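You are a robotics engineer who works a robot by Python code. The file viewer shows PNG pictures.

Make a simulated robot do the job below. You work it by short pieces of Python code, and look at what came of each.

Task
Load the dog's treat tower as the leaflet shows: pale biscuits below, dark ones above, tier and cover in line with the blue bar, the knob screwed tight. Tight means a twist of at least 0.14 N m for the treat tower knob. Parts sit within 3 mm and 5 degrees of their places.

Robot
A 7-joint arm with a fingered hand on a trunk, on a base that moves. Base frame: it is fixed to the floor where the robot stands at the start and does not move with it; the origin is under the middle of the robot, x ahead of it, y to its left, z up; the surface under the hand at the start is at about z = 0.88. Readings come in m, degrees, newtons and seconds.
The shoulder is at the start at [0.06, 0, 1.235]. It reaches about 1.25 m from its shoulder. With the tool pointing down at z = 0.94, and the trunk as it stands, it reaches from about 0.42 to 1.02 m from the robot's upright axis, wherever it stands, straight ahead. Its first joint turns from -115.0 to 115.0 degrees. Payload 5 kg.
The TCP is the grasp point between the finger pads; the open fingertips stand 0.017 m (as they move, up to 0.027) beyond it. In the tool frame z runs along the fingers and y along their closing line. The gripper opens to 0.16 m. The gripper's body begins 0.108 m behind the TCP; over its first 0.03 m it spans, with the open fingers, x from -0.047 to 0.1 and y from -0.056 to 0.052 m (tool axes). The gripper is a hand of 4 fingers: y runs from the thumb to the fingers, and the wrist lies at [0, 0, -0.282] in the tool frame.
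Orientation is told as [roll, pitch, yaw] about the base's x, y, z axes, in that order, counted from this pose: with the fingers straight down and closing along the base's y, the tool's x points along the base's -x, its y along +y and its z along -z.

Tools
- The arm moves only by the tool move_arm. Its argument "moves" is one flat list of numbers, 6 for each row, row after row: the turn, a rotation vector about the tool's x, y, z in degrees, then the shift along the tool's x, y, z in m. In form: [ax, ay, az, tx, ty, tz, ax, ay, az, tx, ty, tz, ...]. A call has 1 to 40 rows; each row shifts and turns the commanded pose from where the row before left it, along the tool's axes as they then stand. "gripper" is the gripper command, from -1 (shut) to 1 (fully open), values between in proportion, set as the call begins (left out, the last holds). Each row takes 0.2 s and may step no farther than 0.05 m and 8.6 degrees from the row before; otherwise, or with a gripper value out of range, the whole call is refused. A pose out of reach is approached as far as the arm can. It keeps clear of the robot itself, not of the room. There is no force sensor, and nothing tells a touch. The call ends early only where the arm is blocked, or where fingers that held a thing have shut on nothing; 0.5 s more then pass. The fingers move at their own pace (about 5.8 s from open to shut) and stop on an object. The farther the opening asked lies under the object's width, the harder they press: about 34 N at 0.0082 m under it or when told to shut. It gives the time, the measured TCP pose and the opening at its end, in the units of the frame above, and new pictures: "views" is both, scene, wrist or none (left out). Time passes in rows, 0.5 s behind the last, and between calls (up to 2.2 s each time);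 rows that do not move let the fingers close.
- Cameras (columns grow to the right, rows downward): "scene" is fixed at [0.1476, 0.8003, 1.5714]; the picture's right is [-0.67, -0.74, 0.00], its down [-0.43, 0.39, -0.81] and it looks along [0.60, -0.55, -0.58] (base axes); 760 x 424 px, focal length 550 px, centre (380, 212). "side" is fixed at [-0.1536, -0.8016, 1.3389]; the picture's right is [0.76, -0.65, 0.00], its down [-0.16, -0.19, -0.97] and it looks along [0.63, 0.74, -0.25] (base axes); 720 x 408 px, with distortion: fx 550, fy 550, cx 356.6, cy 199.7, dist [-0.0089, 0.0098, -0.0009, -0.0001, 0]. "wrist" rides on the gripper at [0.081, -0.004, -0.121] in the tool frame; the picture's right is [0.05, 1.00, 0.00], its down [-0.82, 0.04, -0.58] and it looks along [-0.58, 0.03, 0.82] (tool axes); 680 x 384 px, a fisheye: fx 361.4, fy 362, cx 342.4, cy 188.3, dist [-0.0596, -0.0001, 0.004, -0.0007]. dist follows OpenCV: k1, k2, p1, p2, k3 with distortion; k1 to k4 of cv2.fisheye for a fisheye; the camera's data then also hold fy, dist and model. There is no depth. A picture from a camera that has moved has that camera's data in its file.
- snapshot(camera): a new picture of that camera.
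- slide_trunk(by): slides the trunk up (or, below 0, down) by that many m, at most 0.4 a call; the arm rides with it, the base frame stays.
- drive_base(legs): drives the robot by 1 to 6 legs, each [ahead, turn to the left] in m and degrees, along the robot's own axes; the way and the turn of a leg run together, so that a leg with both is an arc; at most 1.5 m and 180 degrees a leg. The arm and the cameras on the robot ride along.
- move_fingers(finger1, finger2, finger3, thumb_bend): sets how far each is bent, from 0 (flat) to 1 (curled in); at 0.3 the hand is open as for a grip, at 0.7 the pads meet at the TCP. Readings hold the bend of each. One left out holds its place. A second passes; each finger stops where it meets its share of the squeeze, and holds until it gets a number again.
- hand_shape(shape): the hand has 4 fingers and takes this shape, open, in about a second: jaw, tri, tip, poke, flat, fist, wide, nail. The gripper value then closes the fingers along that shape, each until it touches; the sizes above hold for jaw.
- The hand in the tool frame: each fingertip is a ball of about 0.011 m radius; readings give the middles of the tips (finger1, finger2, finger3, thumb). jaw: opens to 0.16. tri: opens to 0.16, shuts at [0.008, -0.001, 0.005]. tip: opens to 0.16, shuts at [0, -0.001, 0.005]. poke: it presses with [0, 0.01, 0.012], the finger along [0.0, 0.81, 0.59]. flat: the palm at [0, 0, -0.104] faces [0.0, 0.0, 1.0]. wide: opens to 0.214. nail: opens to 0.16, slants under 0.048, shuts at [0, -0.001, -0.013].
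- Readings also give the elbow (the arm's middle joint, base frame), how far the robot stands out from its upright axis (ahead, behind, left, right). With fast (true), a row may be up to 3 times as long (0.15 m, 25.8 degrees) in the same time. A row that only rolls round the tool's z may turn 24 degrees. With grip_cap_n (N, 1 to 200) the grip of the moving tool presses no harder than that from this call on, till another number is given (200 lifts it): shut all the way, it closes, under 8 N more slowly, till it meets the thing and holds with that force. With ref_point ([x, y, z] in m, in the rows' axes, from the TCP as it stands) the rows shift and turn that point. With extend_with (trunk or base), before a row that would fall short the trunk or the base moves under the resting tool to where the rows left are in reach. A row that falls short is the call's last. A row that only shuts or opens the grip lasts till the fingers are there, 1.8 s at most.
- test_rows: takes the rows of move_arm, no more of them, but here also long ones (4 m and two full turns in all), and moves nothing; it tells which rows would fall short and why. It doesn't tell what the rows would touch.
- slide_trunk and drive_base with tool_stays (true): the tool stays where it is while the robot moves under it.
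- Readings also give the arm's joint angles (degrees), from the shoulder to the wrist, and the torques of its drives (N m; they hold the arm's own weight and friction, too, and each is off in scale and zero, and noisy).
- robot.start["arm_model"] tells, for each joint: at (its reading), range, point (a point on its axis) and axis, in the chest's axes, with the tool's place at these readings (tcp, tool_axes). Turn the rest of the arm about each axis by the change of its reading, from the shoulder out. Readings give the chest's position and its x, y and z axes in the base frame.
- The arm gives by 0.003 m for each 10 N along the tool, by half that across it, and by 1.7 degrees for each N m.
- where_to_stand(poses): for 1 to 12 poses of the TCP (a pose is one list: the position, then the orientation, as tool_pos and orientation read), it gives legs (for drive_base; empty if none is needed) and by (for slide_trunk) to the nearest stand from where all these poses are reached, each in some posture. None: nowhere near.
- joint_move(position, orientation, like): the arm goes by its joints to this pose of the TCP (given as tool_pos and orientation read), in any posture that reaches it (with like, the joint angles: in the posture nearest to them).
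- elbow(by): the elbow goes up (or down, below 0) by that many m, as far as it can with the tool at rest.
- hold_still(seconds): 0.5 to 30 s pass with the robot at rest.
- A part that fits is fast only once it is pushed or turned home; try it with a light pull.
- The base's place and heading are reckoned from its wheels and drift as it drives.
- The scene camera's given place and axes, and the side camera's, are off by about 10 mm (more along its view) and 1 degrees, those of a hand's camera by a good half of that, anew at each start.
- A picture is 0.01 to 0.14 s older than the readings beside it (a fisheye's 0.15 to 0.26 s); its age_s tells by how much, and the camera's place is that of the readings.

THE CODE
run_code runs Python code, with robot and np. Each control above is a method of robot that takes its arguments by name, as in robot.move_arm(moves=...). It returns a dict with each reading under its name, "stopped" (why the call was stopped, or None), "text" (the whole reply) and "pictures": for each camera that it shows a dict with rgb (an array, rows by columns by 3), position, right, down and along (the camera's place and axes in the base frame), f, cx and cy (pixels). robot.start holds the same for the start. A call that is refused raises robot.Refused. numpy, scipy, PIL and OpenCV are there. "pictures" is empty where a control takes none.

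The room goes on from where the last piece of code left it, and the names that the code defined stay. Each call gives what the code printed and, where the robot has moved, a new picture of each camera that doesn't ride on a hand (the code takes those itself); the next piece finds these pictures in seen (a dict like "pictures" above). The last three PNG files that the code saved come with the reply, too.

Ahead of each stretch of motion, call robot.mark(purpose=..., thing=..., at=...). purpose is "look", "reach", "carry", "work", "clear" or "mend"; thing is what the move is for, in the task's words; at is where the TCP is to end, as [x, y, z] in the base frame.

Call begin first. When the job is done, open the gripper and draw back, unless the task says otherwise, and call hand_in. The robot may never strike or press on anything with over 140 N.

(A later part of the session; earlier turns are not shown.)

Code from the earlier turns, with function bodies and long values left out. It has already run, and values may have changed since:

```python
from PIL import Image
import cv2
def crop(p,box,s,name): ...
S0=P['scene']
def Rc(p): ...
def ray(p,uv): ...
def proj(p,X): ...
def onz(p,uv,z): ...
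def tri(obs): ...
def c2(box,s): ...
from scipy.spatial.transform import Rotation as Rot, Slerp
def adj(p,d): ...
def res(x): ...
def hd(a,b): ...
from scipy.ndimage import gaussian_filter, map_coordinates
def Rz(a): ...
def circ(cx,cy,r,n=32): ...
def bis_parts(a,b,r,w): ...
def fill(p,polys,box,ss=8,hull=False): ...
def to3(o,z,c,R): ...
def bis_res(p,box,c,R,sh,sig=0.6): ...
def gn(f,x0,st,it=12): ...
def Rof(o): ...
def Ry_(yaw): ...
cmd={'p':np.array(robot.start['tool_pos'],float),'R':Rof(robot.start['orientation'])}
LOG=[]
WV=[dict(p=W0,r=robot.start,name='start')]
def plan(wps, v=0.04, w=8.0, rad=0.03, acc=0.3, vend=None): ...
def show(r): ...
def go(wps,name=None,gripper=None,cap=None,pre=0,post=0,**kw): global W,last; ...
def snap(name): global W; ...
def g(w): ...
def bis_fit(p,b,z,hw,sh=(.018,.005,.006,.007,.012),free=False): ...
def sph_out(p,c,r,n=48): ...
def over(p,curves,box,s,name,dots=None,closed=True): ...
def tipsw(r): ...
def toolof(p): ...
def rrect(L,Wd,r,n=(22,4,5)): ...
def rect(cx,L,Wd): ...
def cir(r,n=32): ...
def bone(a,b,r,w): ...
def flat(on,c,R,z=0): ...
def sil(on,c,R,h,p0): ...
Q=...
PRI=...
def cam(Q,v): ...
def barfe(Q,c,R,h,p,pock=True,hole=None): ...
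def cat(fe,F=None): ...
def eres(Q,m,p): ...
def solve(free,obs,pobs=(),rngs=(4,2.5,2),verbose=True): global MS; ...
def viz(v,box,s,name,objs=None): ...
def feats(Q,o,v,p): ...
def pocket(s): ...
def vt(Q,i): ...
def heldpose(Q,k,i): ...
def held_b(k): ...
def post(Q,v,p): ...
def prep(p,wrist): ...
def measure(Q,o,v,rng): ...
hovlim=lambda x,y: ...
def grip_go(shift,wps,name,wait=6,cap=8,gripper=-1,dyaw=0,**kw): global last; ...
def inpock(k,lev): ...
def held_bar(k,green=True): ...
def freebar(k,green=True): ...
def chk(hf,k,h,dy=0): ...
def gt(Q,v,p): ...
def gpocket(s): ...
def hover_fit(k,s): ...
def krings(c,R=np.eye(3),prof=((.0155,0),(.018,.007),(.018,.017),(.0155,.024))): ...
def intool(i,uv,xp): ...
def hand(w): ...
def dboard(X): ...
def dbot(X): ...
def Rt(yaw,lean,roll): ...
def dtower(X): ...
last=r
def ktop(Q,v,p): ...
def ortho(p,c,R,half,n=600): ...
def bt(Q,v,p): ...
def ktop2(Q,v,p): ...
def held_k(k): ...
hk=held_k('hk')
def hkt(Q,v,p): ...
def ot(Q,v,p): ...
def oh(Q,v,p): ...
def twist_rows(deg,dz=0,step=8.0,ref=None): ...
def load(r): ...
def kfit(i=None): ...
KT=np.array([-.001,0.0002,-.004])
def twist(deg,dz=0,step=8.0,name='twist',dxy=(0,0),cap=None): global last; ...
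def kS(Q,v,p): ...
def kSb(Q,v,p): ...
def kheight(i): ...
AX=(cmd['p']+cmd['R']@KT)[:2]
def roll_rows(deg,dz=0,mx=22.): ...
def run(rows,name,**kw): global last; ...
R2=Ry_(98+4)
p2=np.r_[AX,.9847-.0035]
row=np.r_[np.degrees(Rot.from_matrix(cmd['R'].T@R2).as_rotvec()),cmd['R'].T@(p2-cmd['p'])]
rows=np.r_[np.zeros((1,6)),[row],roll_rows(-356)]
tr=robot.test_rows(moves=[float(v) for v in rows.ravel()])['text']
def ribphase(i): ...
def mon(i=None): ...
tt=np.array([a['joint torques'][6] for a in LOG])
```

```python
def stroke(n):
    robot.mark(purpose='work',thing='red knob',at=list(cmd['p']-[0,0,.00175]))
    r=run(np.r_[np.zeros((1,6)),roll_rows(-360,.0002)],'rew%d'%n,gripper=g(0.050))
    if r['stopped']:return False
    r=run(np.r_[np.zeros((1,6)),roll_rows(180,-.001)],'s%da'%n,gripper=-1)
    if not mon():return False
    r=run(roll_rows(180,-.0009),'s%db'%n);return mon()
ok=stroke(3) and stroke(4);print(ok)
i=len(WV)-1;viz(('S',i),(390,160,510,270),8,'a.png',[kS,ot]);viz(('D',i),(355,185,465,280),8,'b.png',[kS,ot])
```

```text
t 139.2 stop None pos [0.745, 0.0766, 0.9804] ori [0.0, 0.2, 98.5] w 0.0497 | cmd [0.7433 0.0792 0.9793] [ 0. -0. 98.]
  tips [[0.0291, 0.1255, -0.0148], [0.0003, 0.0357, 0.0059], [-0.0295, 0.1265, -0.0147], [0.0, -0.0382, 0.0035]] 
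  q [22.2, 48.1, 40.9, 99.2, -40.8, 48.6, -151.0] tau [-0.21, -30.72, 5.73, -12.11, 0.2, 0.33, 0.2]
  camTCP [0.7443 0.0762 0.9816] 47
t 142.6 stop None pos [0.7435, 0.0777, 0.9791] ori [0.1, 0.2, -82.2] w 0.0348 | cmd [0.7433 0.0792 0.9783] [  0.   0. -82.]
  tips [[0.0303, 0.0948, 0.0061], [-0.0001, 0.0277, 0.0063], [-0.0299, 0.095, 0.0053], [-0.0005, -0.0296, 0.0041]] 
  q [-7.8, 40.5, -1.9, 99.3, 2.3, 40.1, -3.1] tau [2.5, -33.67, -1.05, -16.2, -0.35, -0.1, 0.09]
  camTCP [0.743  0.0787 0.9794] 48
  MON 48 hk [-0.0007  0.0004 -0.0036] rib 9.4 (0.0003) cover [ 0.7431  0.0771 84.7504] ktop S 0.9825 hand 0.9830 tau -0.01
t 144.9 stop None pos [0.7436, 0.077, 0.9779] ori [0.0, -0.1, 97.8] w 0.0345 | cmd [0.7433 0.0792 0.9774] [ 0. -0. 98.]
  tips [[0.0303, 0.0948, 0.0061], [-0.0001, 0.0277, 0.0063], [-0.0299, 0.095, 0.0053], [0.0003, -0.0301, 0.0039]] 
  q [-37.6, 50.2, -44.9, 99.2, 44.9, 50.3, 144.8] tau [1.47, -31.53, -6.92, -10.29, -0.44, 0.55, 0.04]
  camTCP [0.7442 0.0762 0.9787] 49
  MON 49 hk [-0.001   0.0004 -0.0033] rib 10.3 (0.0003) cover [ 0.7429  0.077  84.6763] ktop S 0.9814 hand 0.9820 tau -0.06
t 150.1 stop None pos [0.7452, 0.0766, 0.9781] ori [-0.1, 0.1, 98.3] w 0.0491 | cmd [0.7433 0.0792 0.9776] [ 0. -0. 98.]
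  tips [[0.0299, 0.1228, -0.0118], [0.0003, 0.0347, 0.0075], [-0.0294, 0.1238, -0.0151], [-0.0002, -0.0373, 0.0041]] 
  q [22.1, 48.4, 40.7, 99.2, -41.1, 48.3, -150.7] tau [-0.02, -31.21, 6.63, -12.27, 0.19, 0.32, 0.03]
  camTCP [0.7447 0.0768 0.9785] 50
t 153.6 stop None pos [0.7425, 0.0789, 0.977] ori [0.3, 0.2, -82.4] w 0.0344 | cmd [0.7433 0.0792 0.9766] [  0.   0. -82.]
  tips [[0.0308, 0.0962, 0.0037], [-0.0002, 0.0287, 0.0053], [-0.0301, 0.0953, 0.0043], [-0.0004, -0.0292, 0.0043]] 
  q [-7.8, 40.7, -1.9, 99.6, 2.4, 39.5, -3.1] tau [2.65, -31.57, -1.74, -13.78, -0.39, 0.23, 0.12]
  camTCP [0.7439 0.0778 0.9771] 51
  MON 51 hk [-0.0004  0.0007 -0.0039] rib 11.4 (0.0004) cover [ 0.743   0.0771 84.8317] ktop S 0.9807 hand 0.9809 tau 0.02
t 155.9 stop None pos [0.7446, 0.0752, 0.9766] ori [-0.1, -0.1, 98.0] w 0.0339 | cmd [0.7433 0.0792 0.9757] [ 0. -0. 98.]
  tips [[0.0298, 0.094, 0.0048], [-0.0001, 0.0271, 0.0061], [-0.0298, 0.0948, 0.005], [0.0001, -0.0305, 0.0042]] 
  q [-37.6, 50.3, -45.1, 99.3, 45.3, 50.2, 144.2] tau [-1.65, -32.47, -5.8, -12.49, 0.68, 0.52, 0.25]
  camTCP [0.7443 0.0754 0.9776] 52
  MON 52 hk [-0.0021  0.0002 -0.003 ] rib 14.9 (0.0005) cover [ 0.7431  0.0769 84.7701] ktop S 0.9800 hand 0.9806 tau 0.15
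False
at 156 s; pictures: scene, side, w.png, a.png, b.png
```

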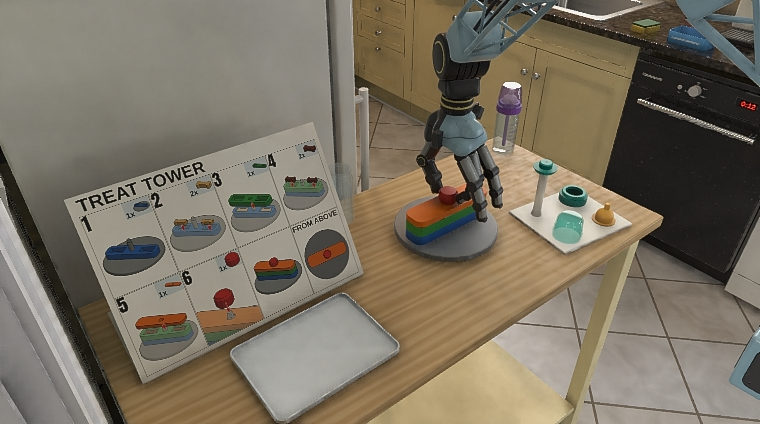

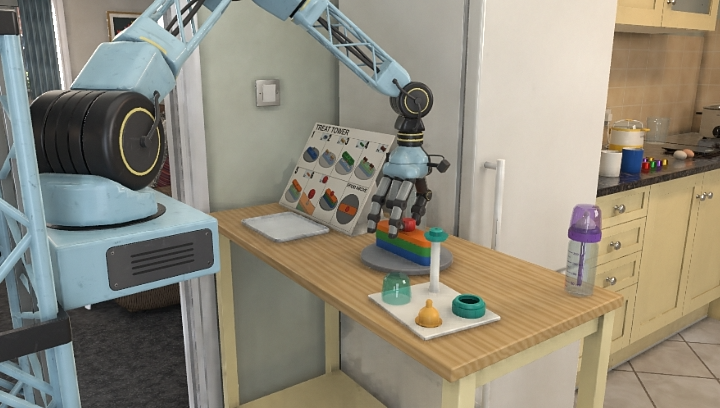

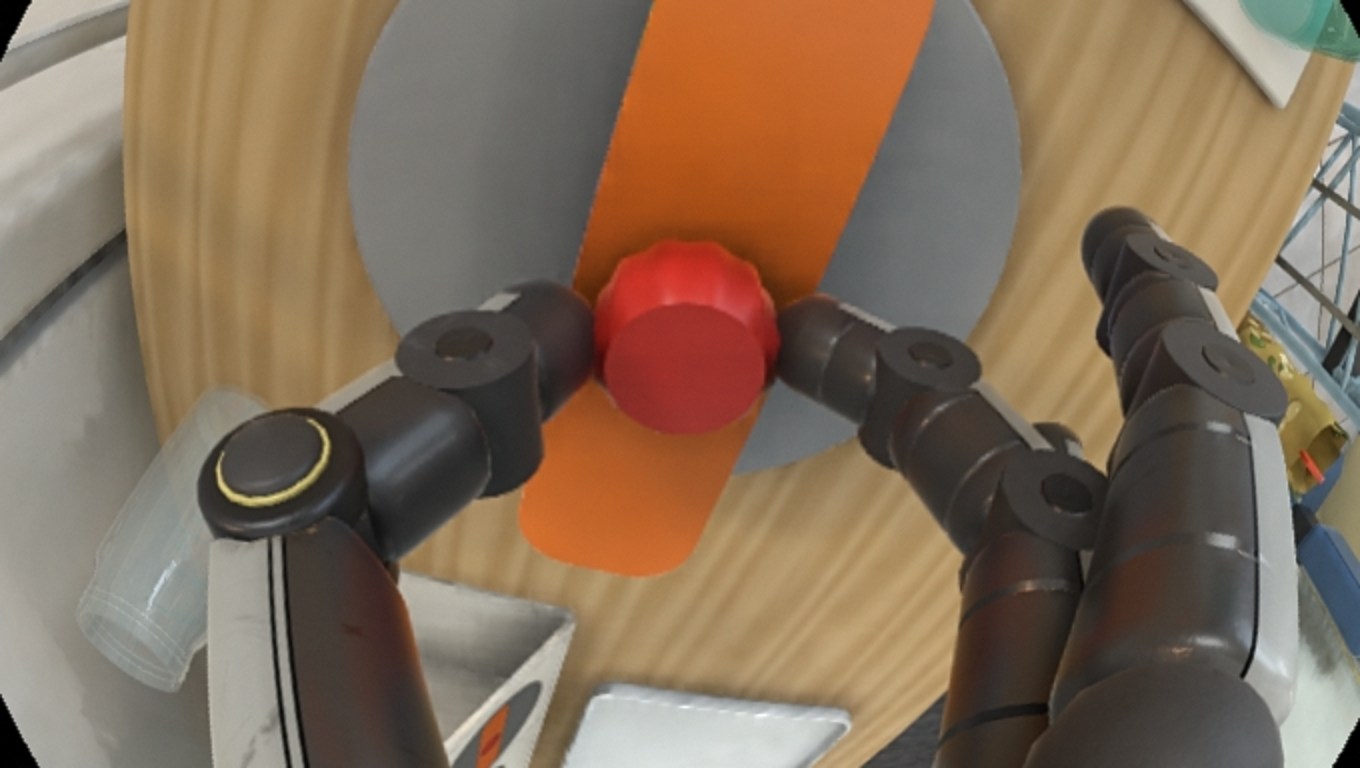

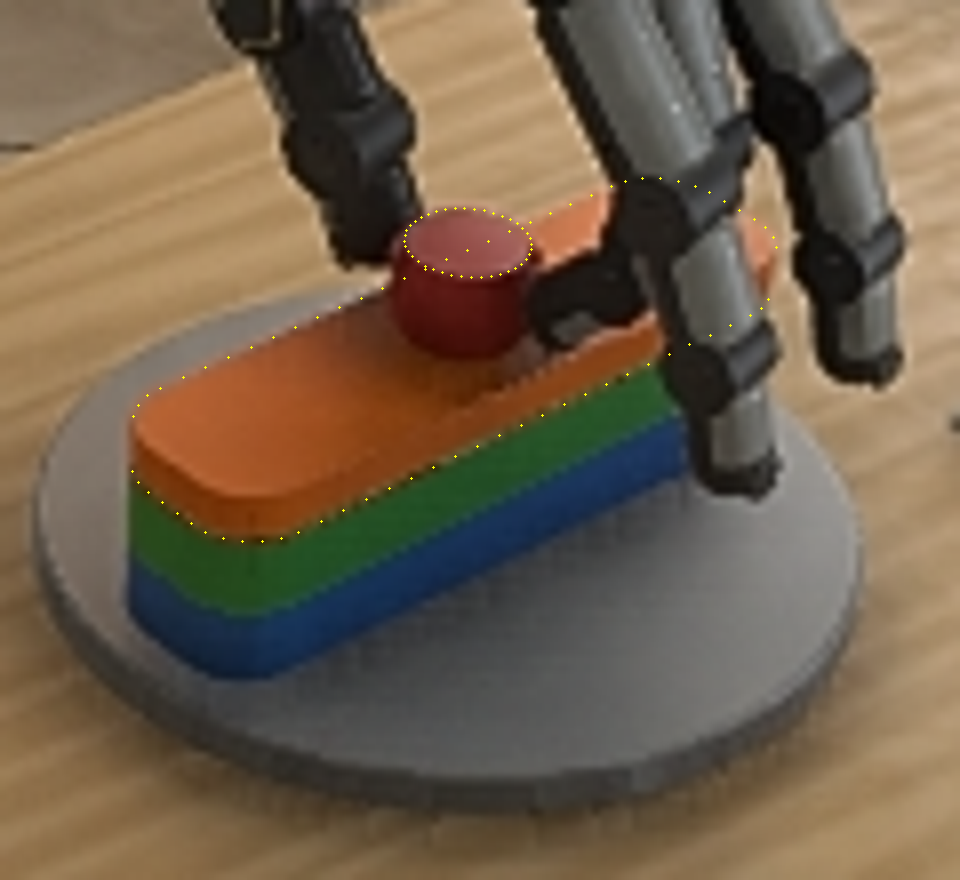

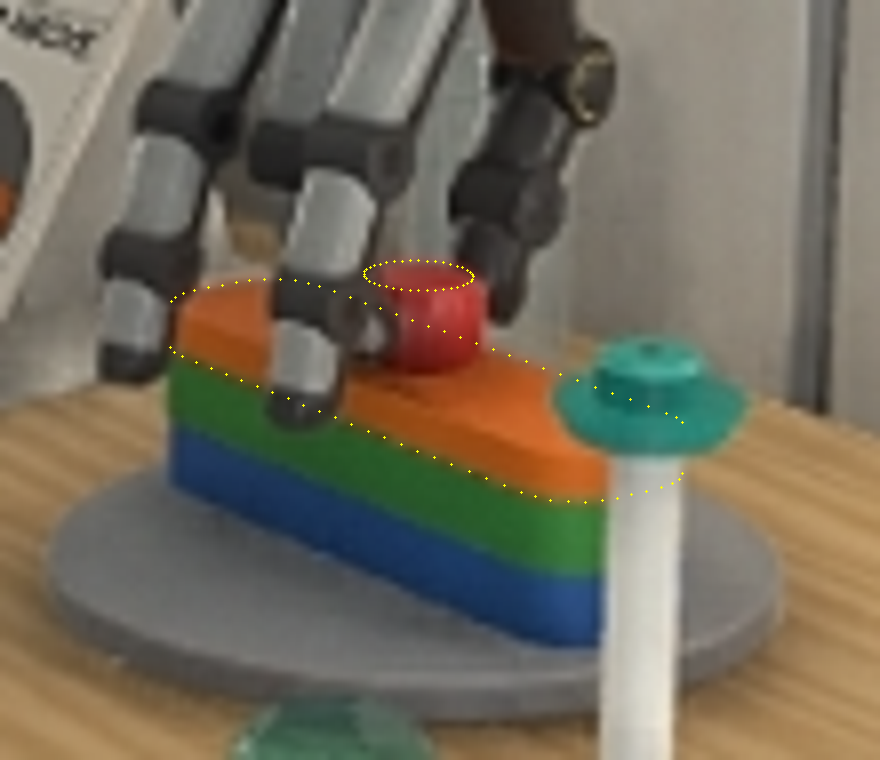

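```python
robot.mark(purpose='work',thing='red knob',at=list(cmd['p']))
rows=np.r_[np.zeros((1,6)),[[0,0,2,0,0,.0002]]*4,np.zeros((1,6))]
r=run(rows,'tight1',gripper=-1,grip_cap_n=16);mon()
```

```text
t 157.2 stop None pos [0.7429, 0.0756, 0.9765] ori [0.1, 0.2, 90.5] w 0.034 | cmd [0.7433 0.0792 0.9749] [ 0. -0. 90.]
  tips [[0.0301, 0.0946, 0.0035], [-0.0001, 0.0271, 0.0061], [-0.0295, 0.0941, 0.0052], [0.0, -0.0291, 0.0041]] 
  q [-38.7, 51.1, -46.7, 99.2, 46.4, 51.2, 151.1] tau [-2.09, -31.15, -6.27, -12.35, 1.08, 0.6, 0.24]
  camTCP [0.744  0.0768 0.9773] 53
  MON 53 hk [-0.0028  0.0002 -0.0032] rib -7.3 (0.0004) cover [ 0.7429  0.077  84.6649] ktop S 0.9796 hand 0.9804 tau 0.14
at 157 s; pictures: scene, side, w.png
```

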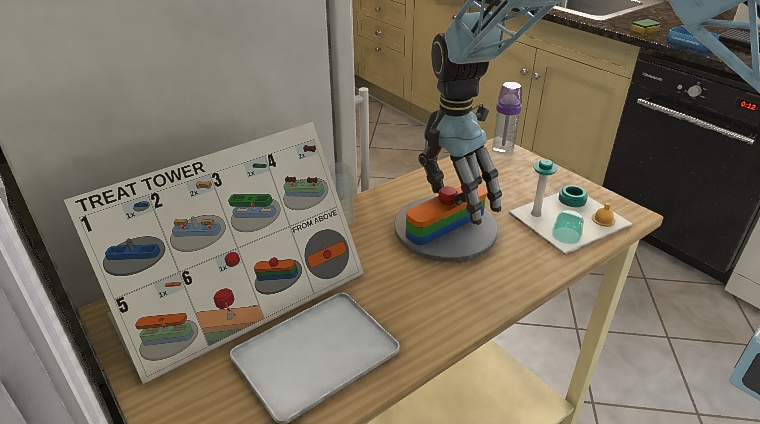

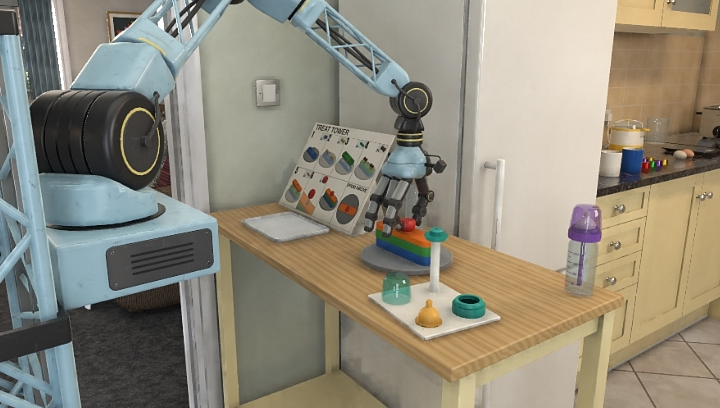

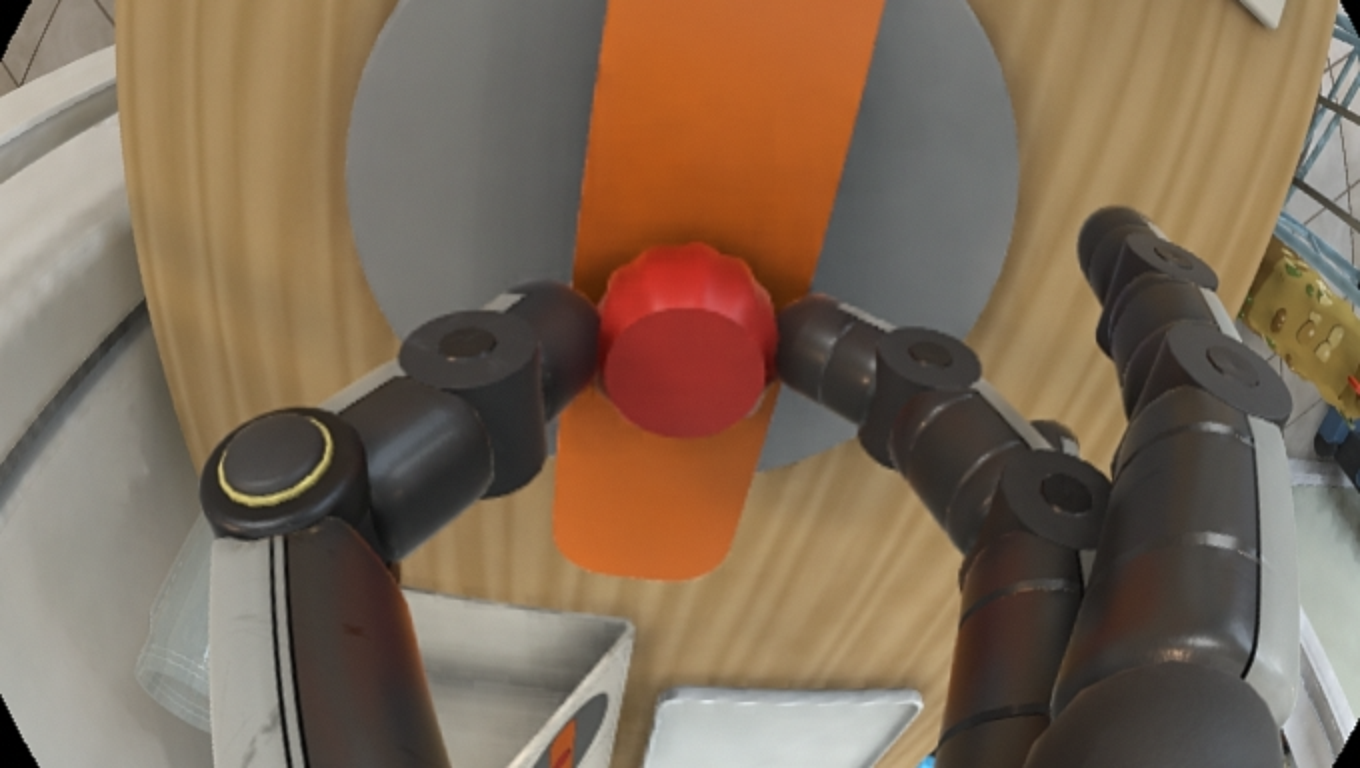

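```python
rows=np.r_[np.zeros((2,6)),[[0,0,2,-.0001,0,0]]*5,np.zeros((1,6))]
r=run(rows,'tight2',gripper=-1,grip_cap_n=34);mon()
```

```text
t 158.9 stop None pos [0.7447, 0.0778, 0.9765] ori [0.1, 0.2, 81.8] w 0.0327 | cmd [0.7433 0.0797 0.9749] [ 0.  0. 80.]
  tips [[0.0301, 0.0946, 0.0035], [-0.0001, 0.0271, 0.0061], [-0.0307, 0.0952, 0.0034], [0.0004, -0.0283, 0.0039]] 
  q [-39.7, 52.0, -48.3, 99.1, 47.9, 52.0, 158.9] tau [0.47, -29.95, -6.85, -9.42, 0.98, 0.32, 0.89]
  camTCP [0.7436 0.0774 0.976 ] 54
  MON 54 hk [-0.001   0.0006 -0.0034] rib 2.5 (0.0003) cover [ 0.7427  0.0772 84.3187] ktop S 0.9796 hand 0.9795 tau 0.79
at 159 s; pictures: scene, side, w.png
```

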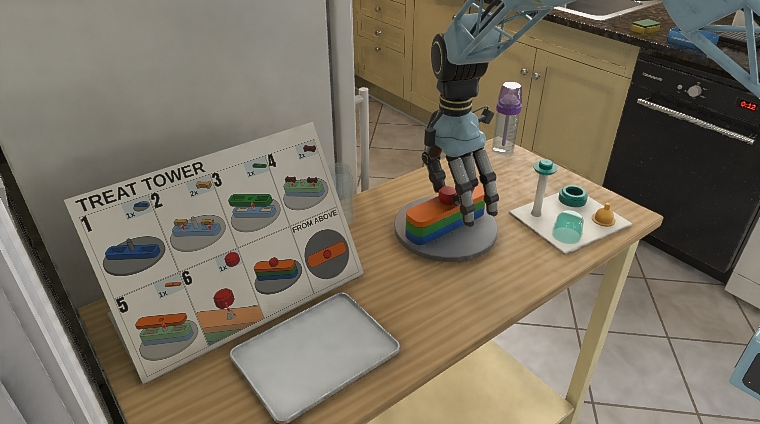

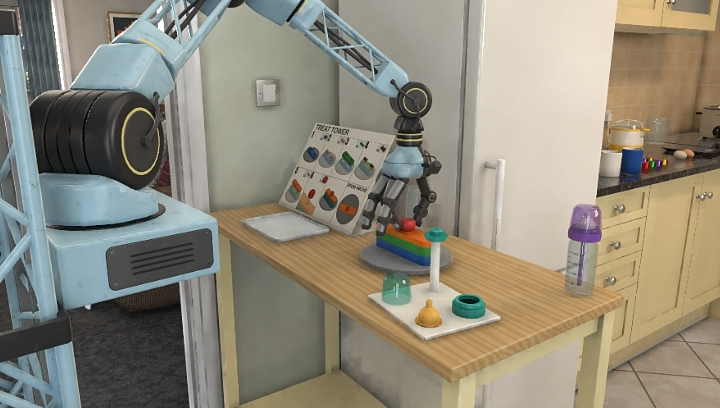

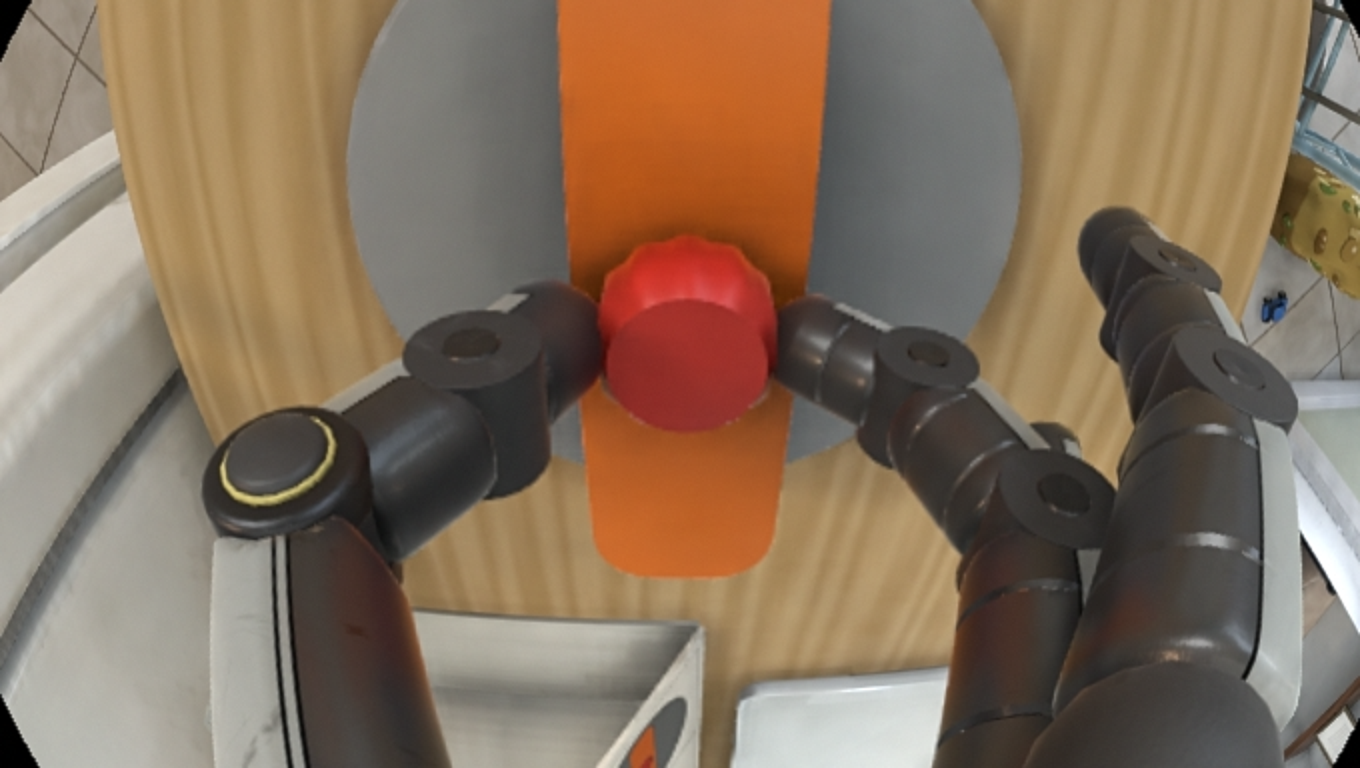

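```python
p0=cmd['p'].copy();end=np.array([0.665,0.06,1.13])
robot.mark(purpose='clear',thing='red knob',at=list(end))
r=go([(p0+[0,0,.07],cmd['R']),(end,cmd['R'])],pre=1,gripper=g(0.06),name='final',v=0.03)
i=len(WV)-1;cam(Q,i)
def side_only(k,z0,z1):
    def f(Q,v,p):
        X,T,fa,d=sil(rrect(*Q['bar']),np.r_[Q[k][:2],z1],Rz(Q[k][2]),z1-z0,p['position'])
        fa=sil(rrect(*Q['bar']),np.r_[Q['tower'][:2],z1],Rz(Q['tower'][2]),z1-z0,p['position'])[2];return [((X+d)[fa],T[fa])]
    return f
bs=side_only('bt',.896,.918);gs=side_only('gt',.918,.94)
Q['bt']=Q['tower'].copy()
solve(['ot','gt','bt','kz'],[(o,(c_,i)) for o in(ot,gs,bs) for c_ in'SD']+[(kS,('S',i))],rngs=(2,1.5))
crop(WV[i]['S'],(385,165,510,270),9,'a.png');crop(WV[i]['D'],(355,200,465,280),10,'b.png')
```

```text
11 rows
t 162.6 stop None pos [0.6656, 0.0572, 1.1305] ori [0.1, 0.1, 80.2] w 0.0602 | cmd [0.665 0.06  1.13 ] [ 0.  0. 80.]
  tips [[0.0301, 0.1252, -0.0154], [-0.0003, 0.0402, 0.0065], [-0.0297, 0.1248, -0.015], [-0.0009, -0.0421, 0.004]] 
  q [-50.2, 35.5, -60.0, 108.3, 36.3, 57.9, 163.9] tau [-0.13, -22.41, -6.23, -13.59, -0.06, 0.44, 0.14]
ot [ 0.7429  0.0774 84.3041] +- [0.0004 0.0007 0.4014]
gt [ 0.7434  0.0781 84.6802] +- [0.0005 0.0009 0.5344]
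bt [ 0.7438  0.0771 84.5685] +- [0.0011 0.0014 0.9158]
kz [-0.0002  0.9795] +- [0.0007 0.0005]
[('f', ('S', 55), 69, 0.13), ('f', ('D', 55), 67, 0.16), ('f', ('S', 55), 35, 0.11), ('f', ('D', 55), 34, 0.06), ('f', ('S', 55), 5, 0.07), ('f', ('D', 55), 16, 0.13), ('f', ('S', 55), 38, 0.11)]
at 163 s; pictures: scene, side, w.png, a.png, b.png
```

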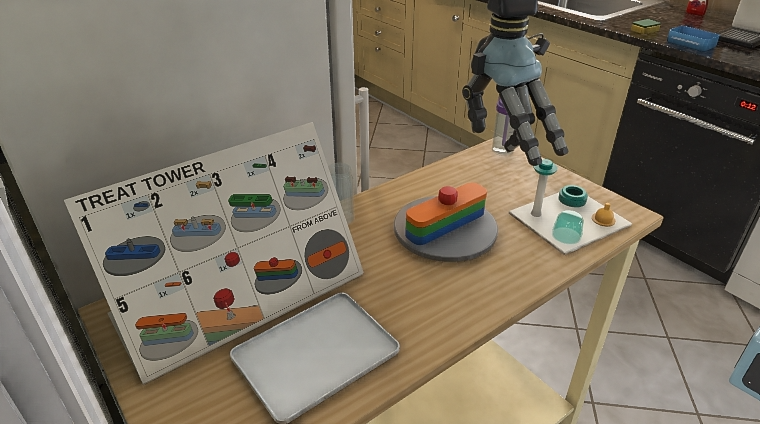

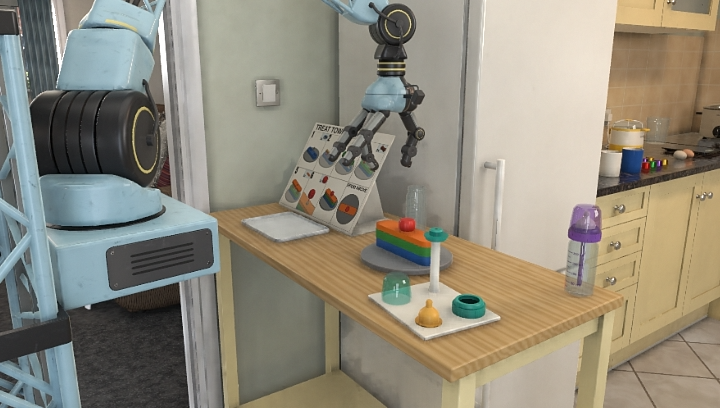

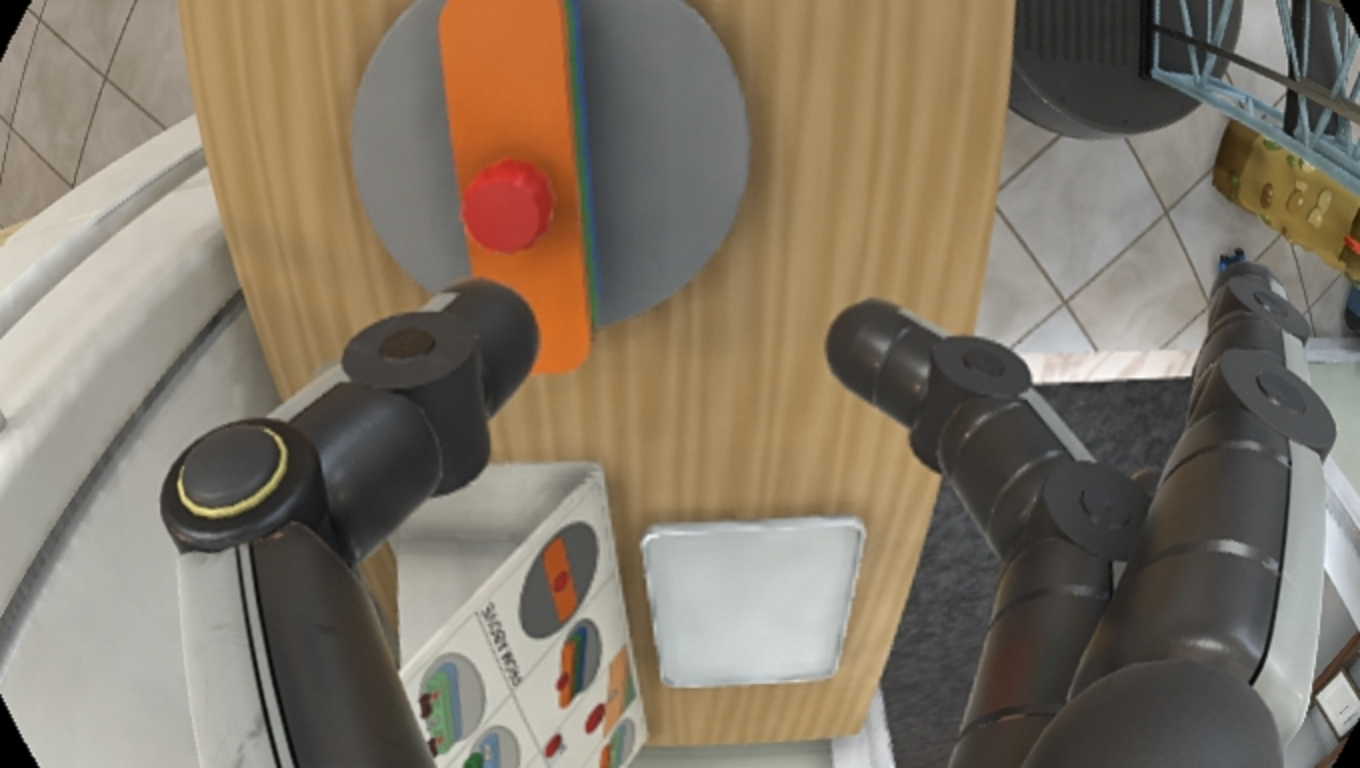

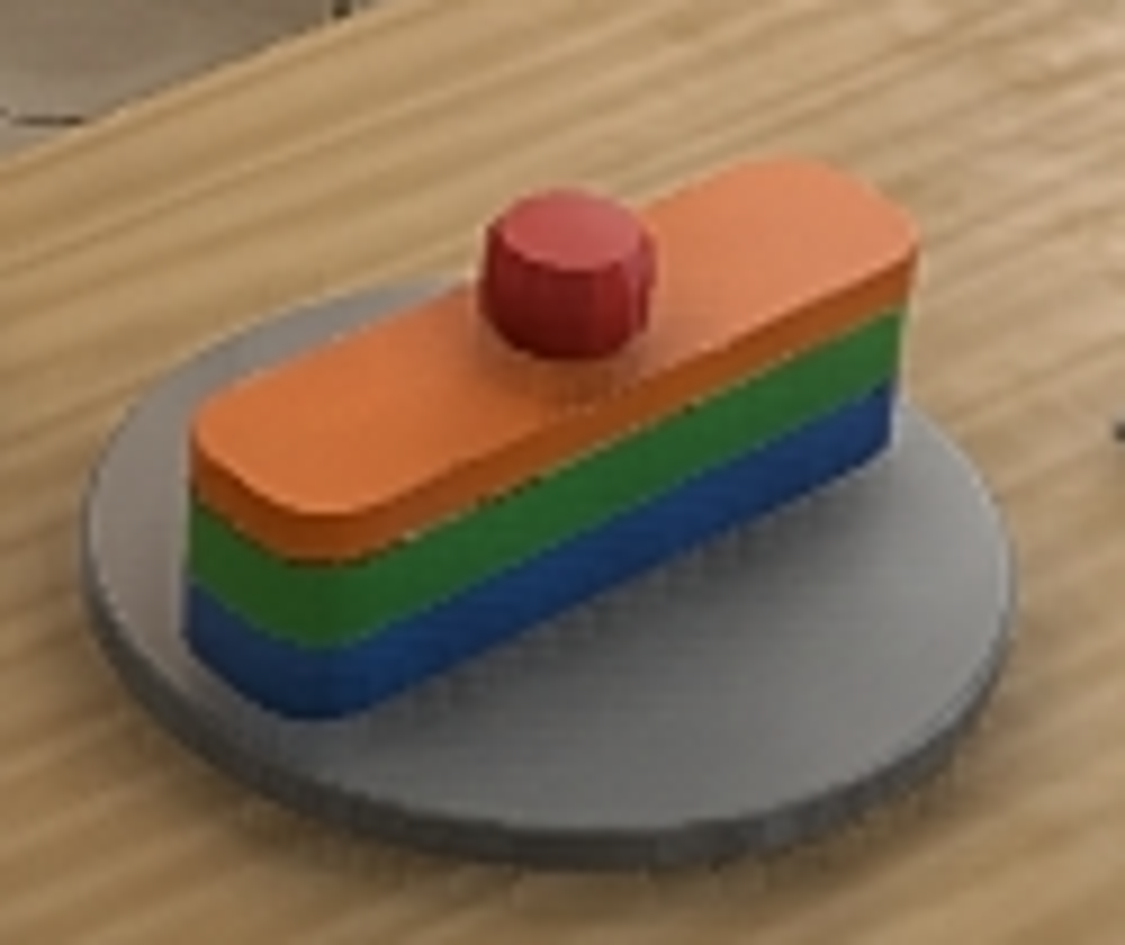

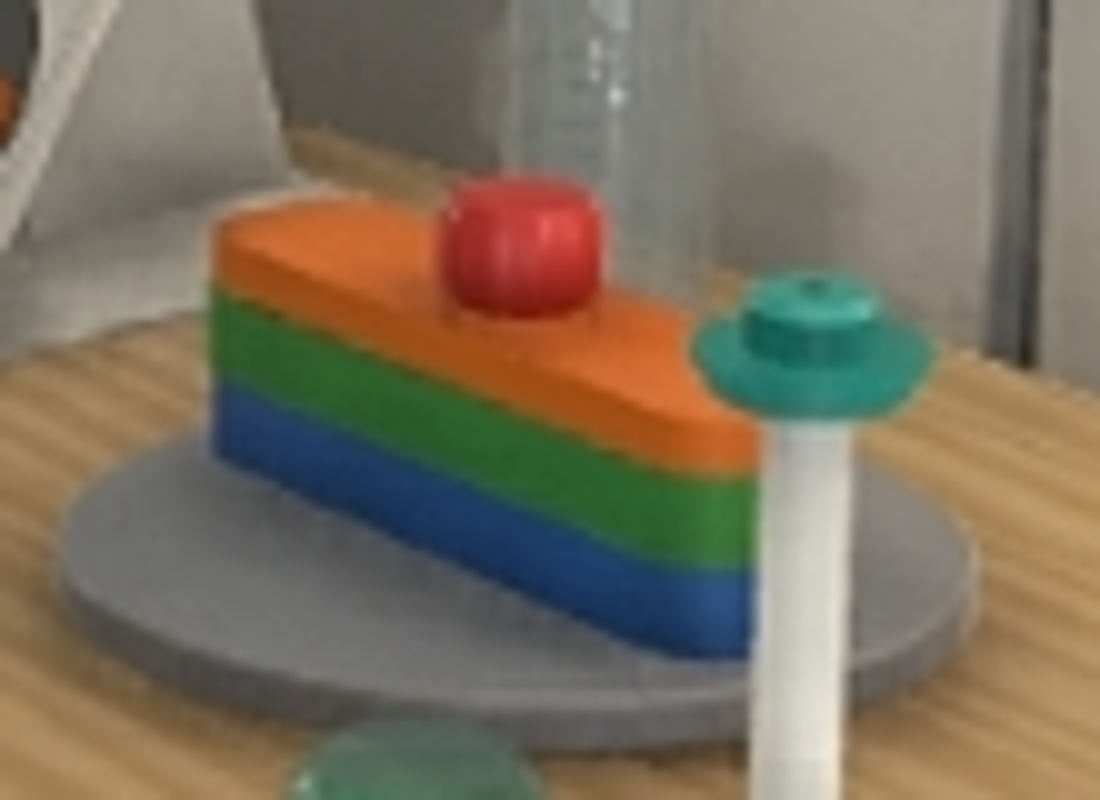

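```python
ims=[]
for j in(54,55):
    Q['kc']=np.r_[Q['tower'][:2],.9796];PRI['kc']=(Q['kc'].copy(),[.004,.004,.0005]);solve(['kc'],[(ktop2,j)],verbose=False)
    im=ortho(cam(Q,j),Q['kc']-[0,0,.0217],np.eye(3),.032,600)
    for a in np.radians(24.3+30*np.arange(12)):cv2.circle(im,(int(300+300*.0205/.032*np.cos(a)),int(300-300*.0205/.032*np.sin(a))),3,(0,255,255),-1)
    ims.append(im)
Image.fromarray(np.concatenate(ims,1)).save('a.png')
Image.fromarray(np.clip(np.abs(WV[55]['S']['rgb'].astype(int)-S0['rgb'])*3,0,255).astype(np.uint8)).resize((1520,848)).save('b.png')
```

```text
at 163 s; pictures: a.png, b.png
```

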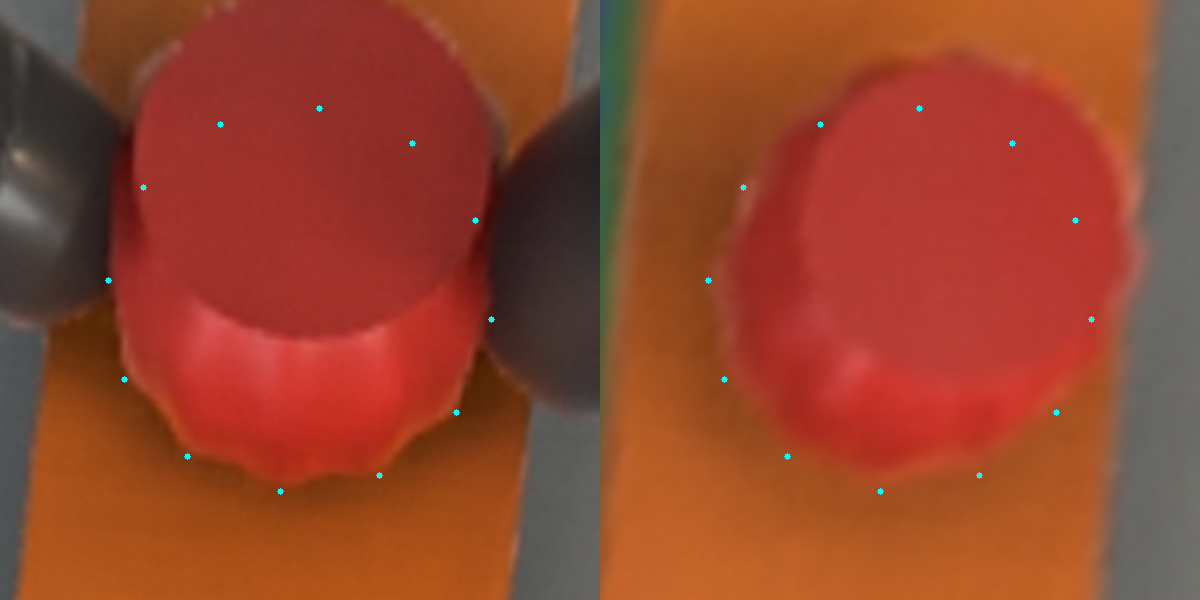

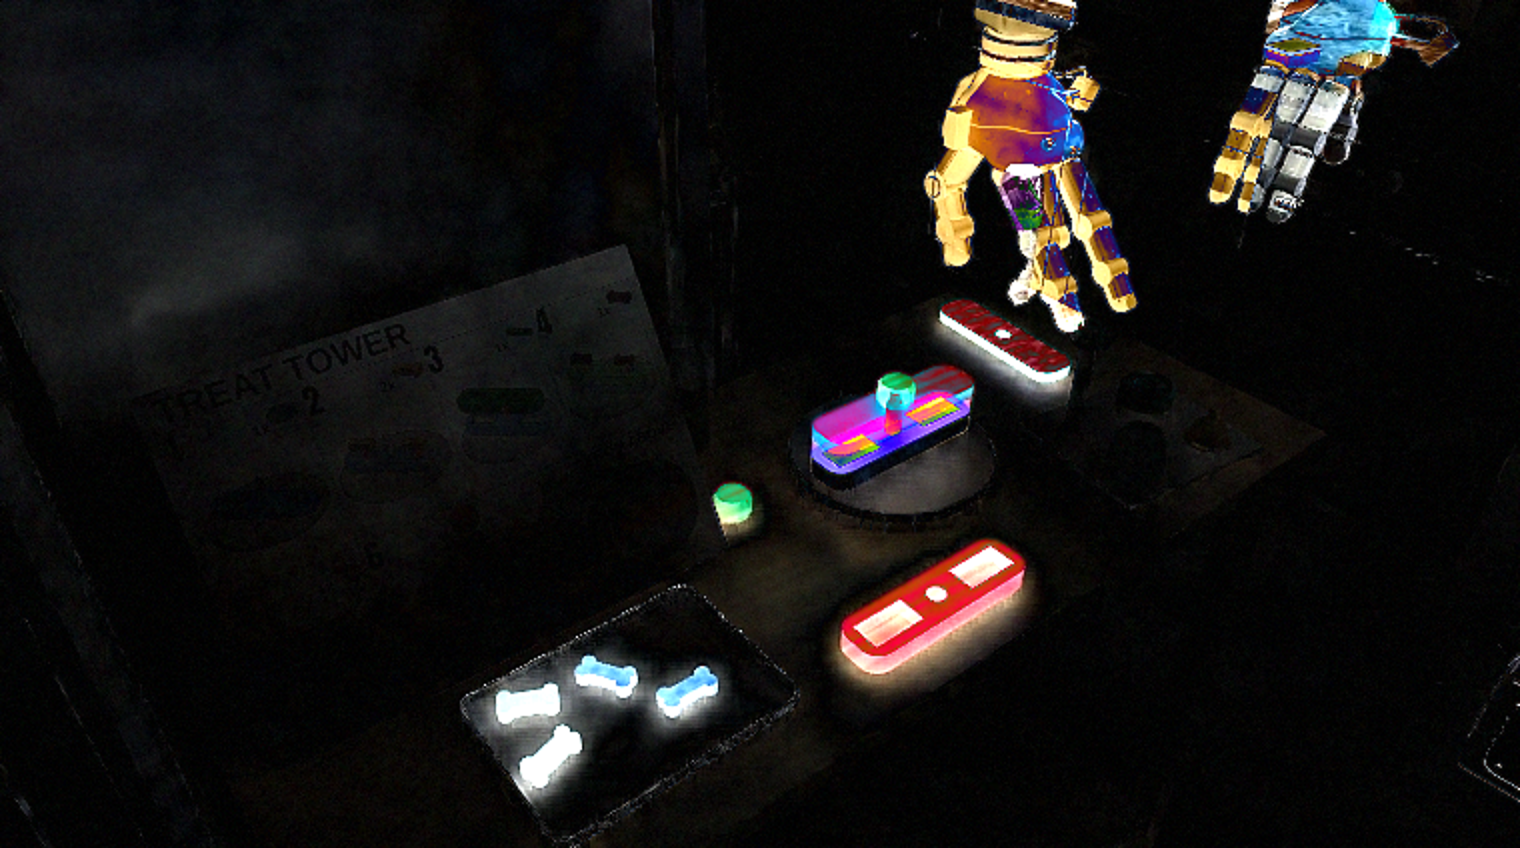

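Request:
hand_in()

```text
Handed in.
```

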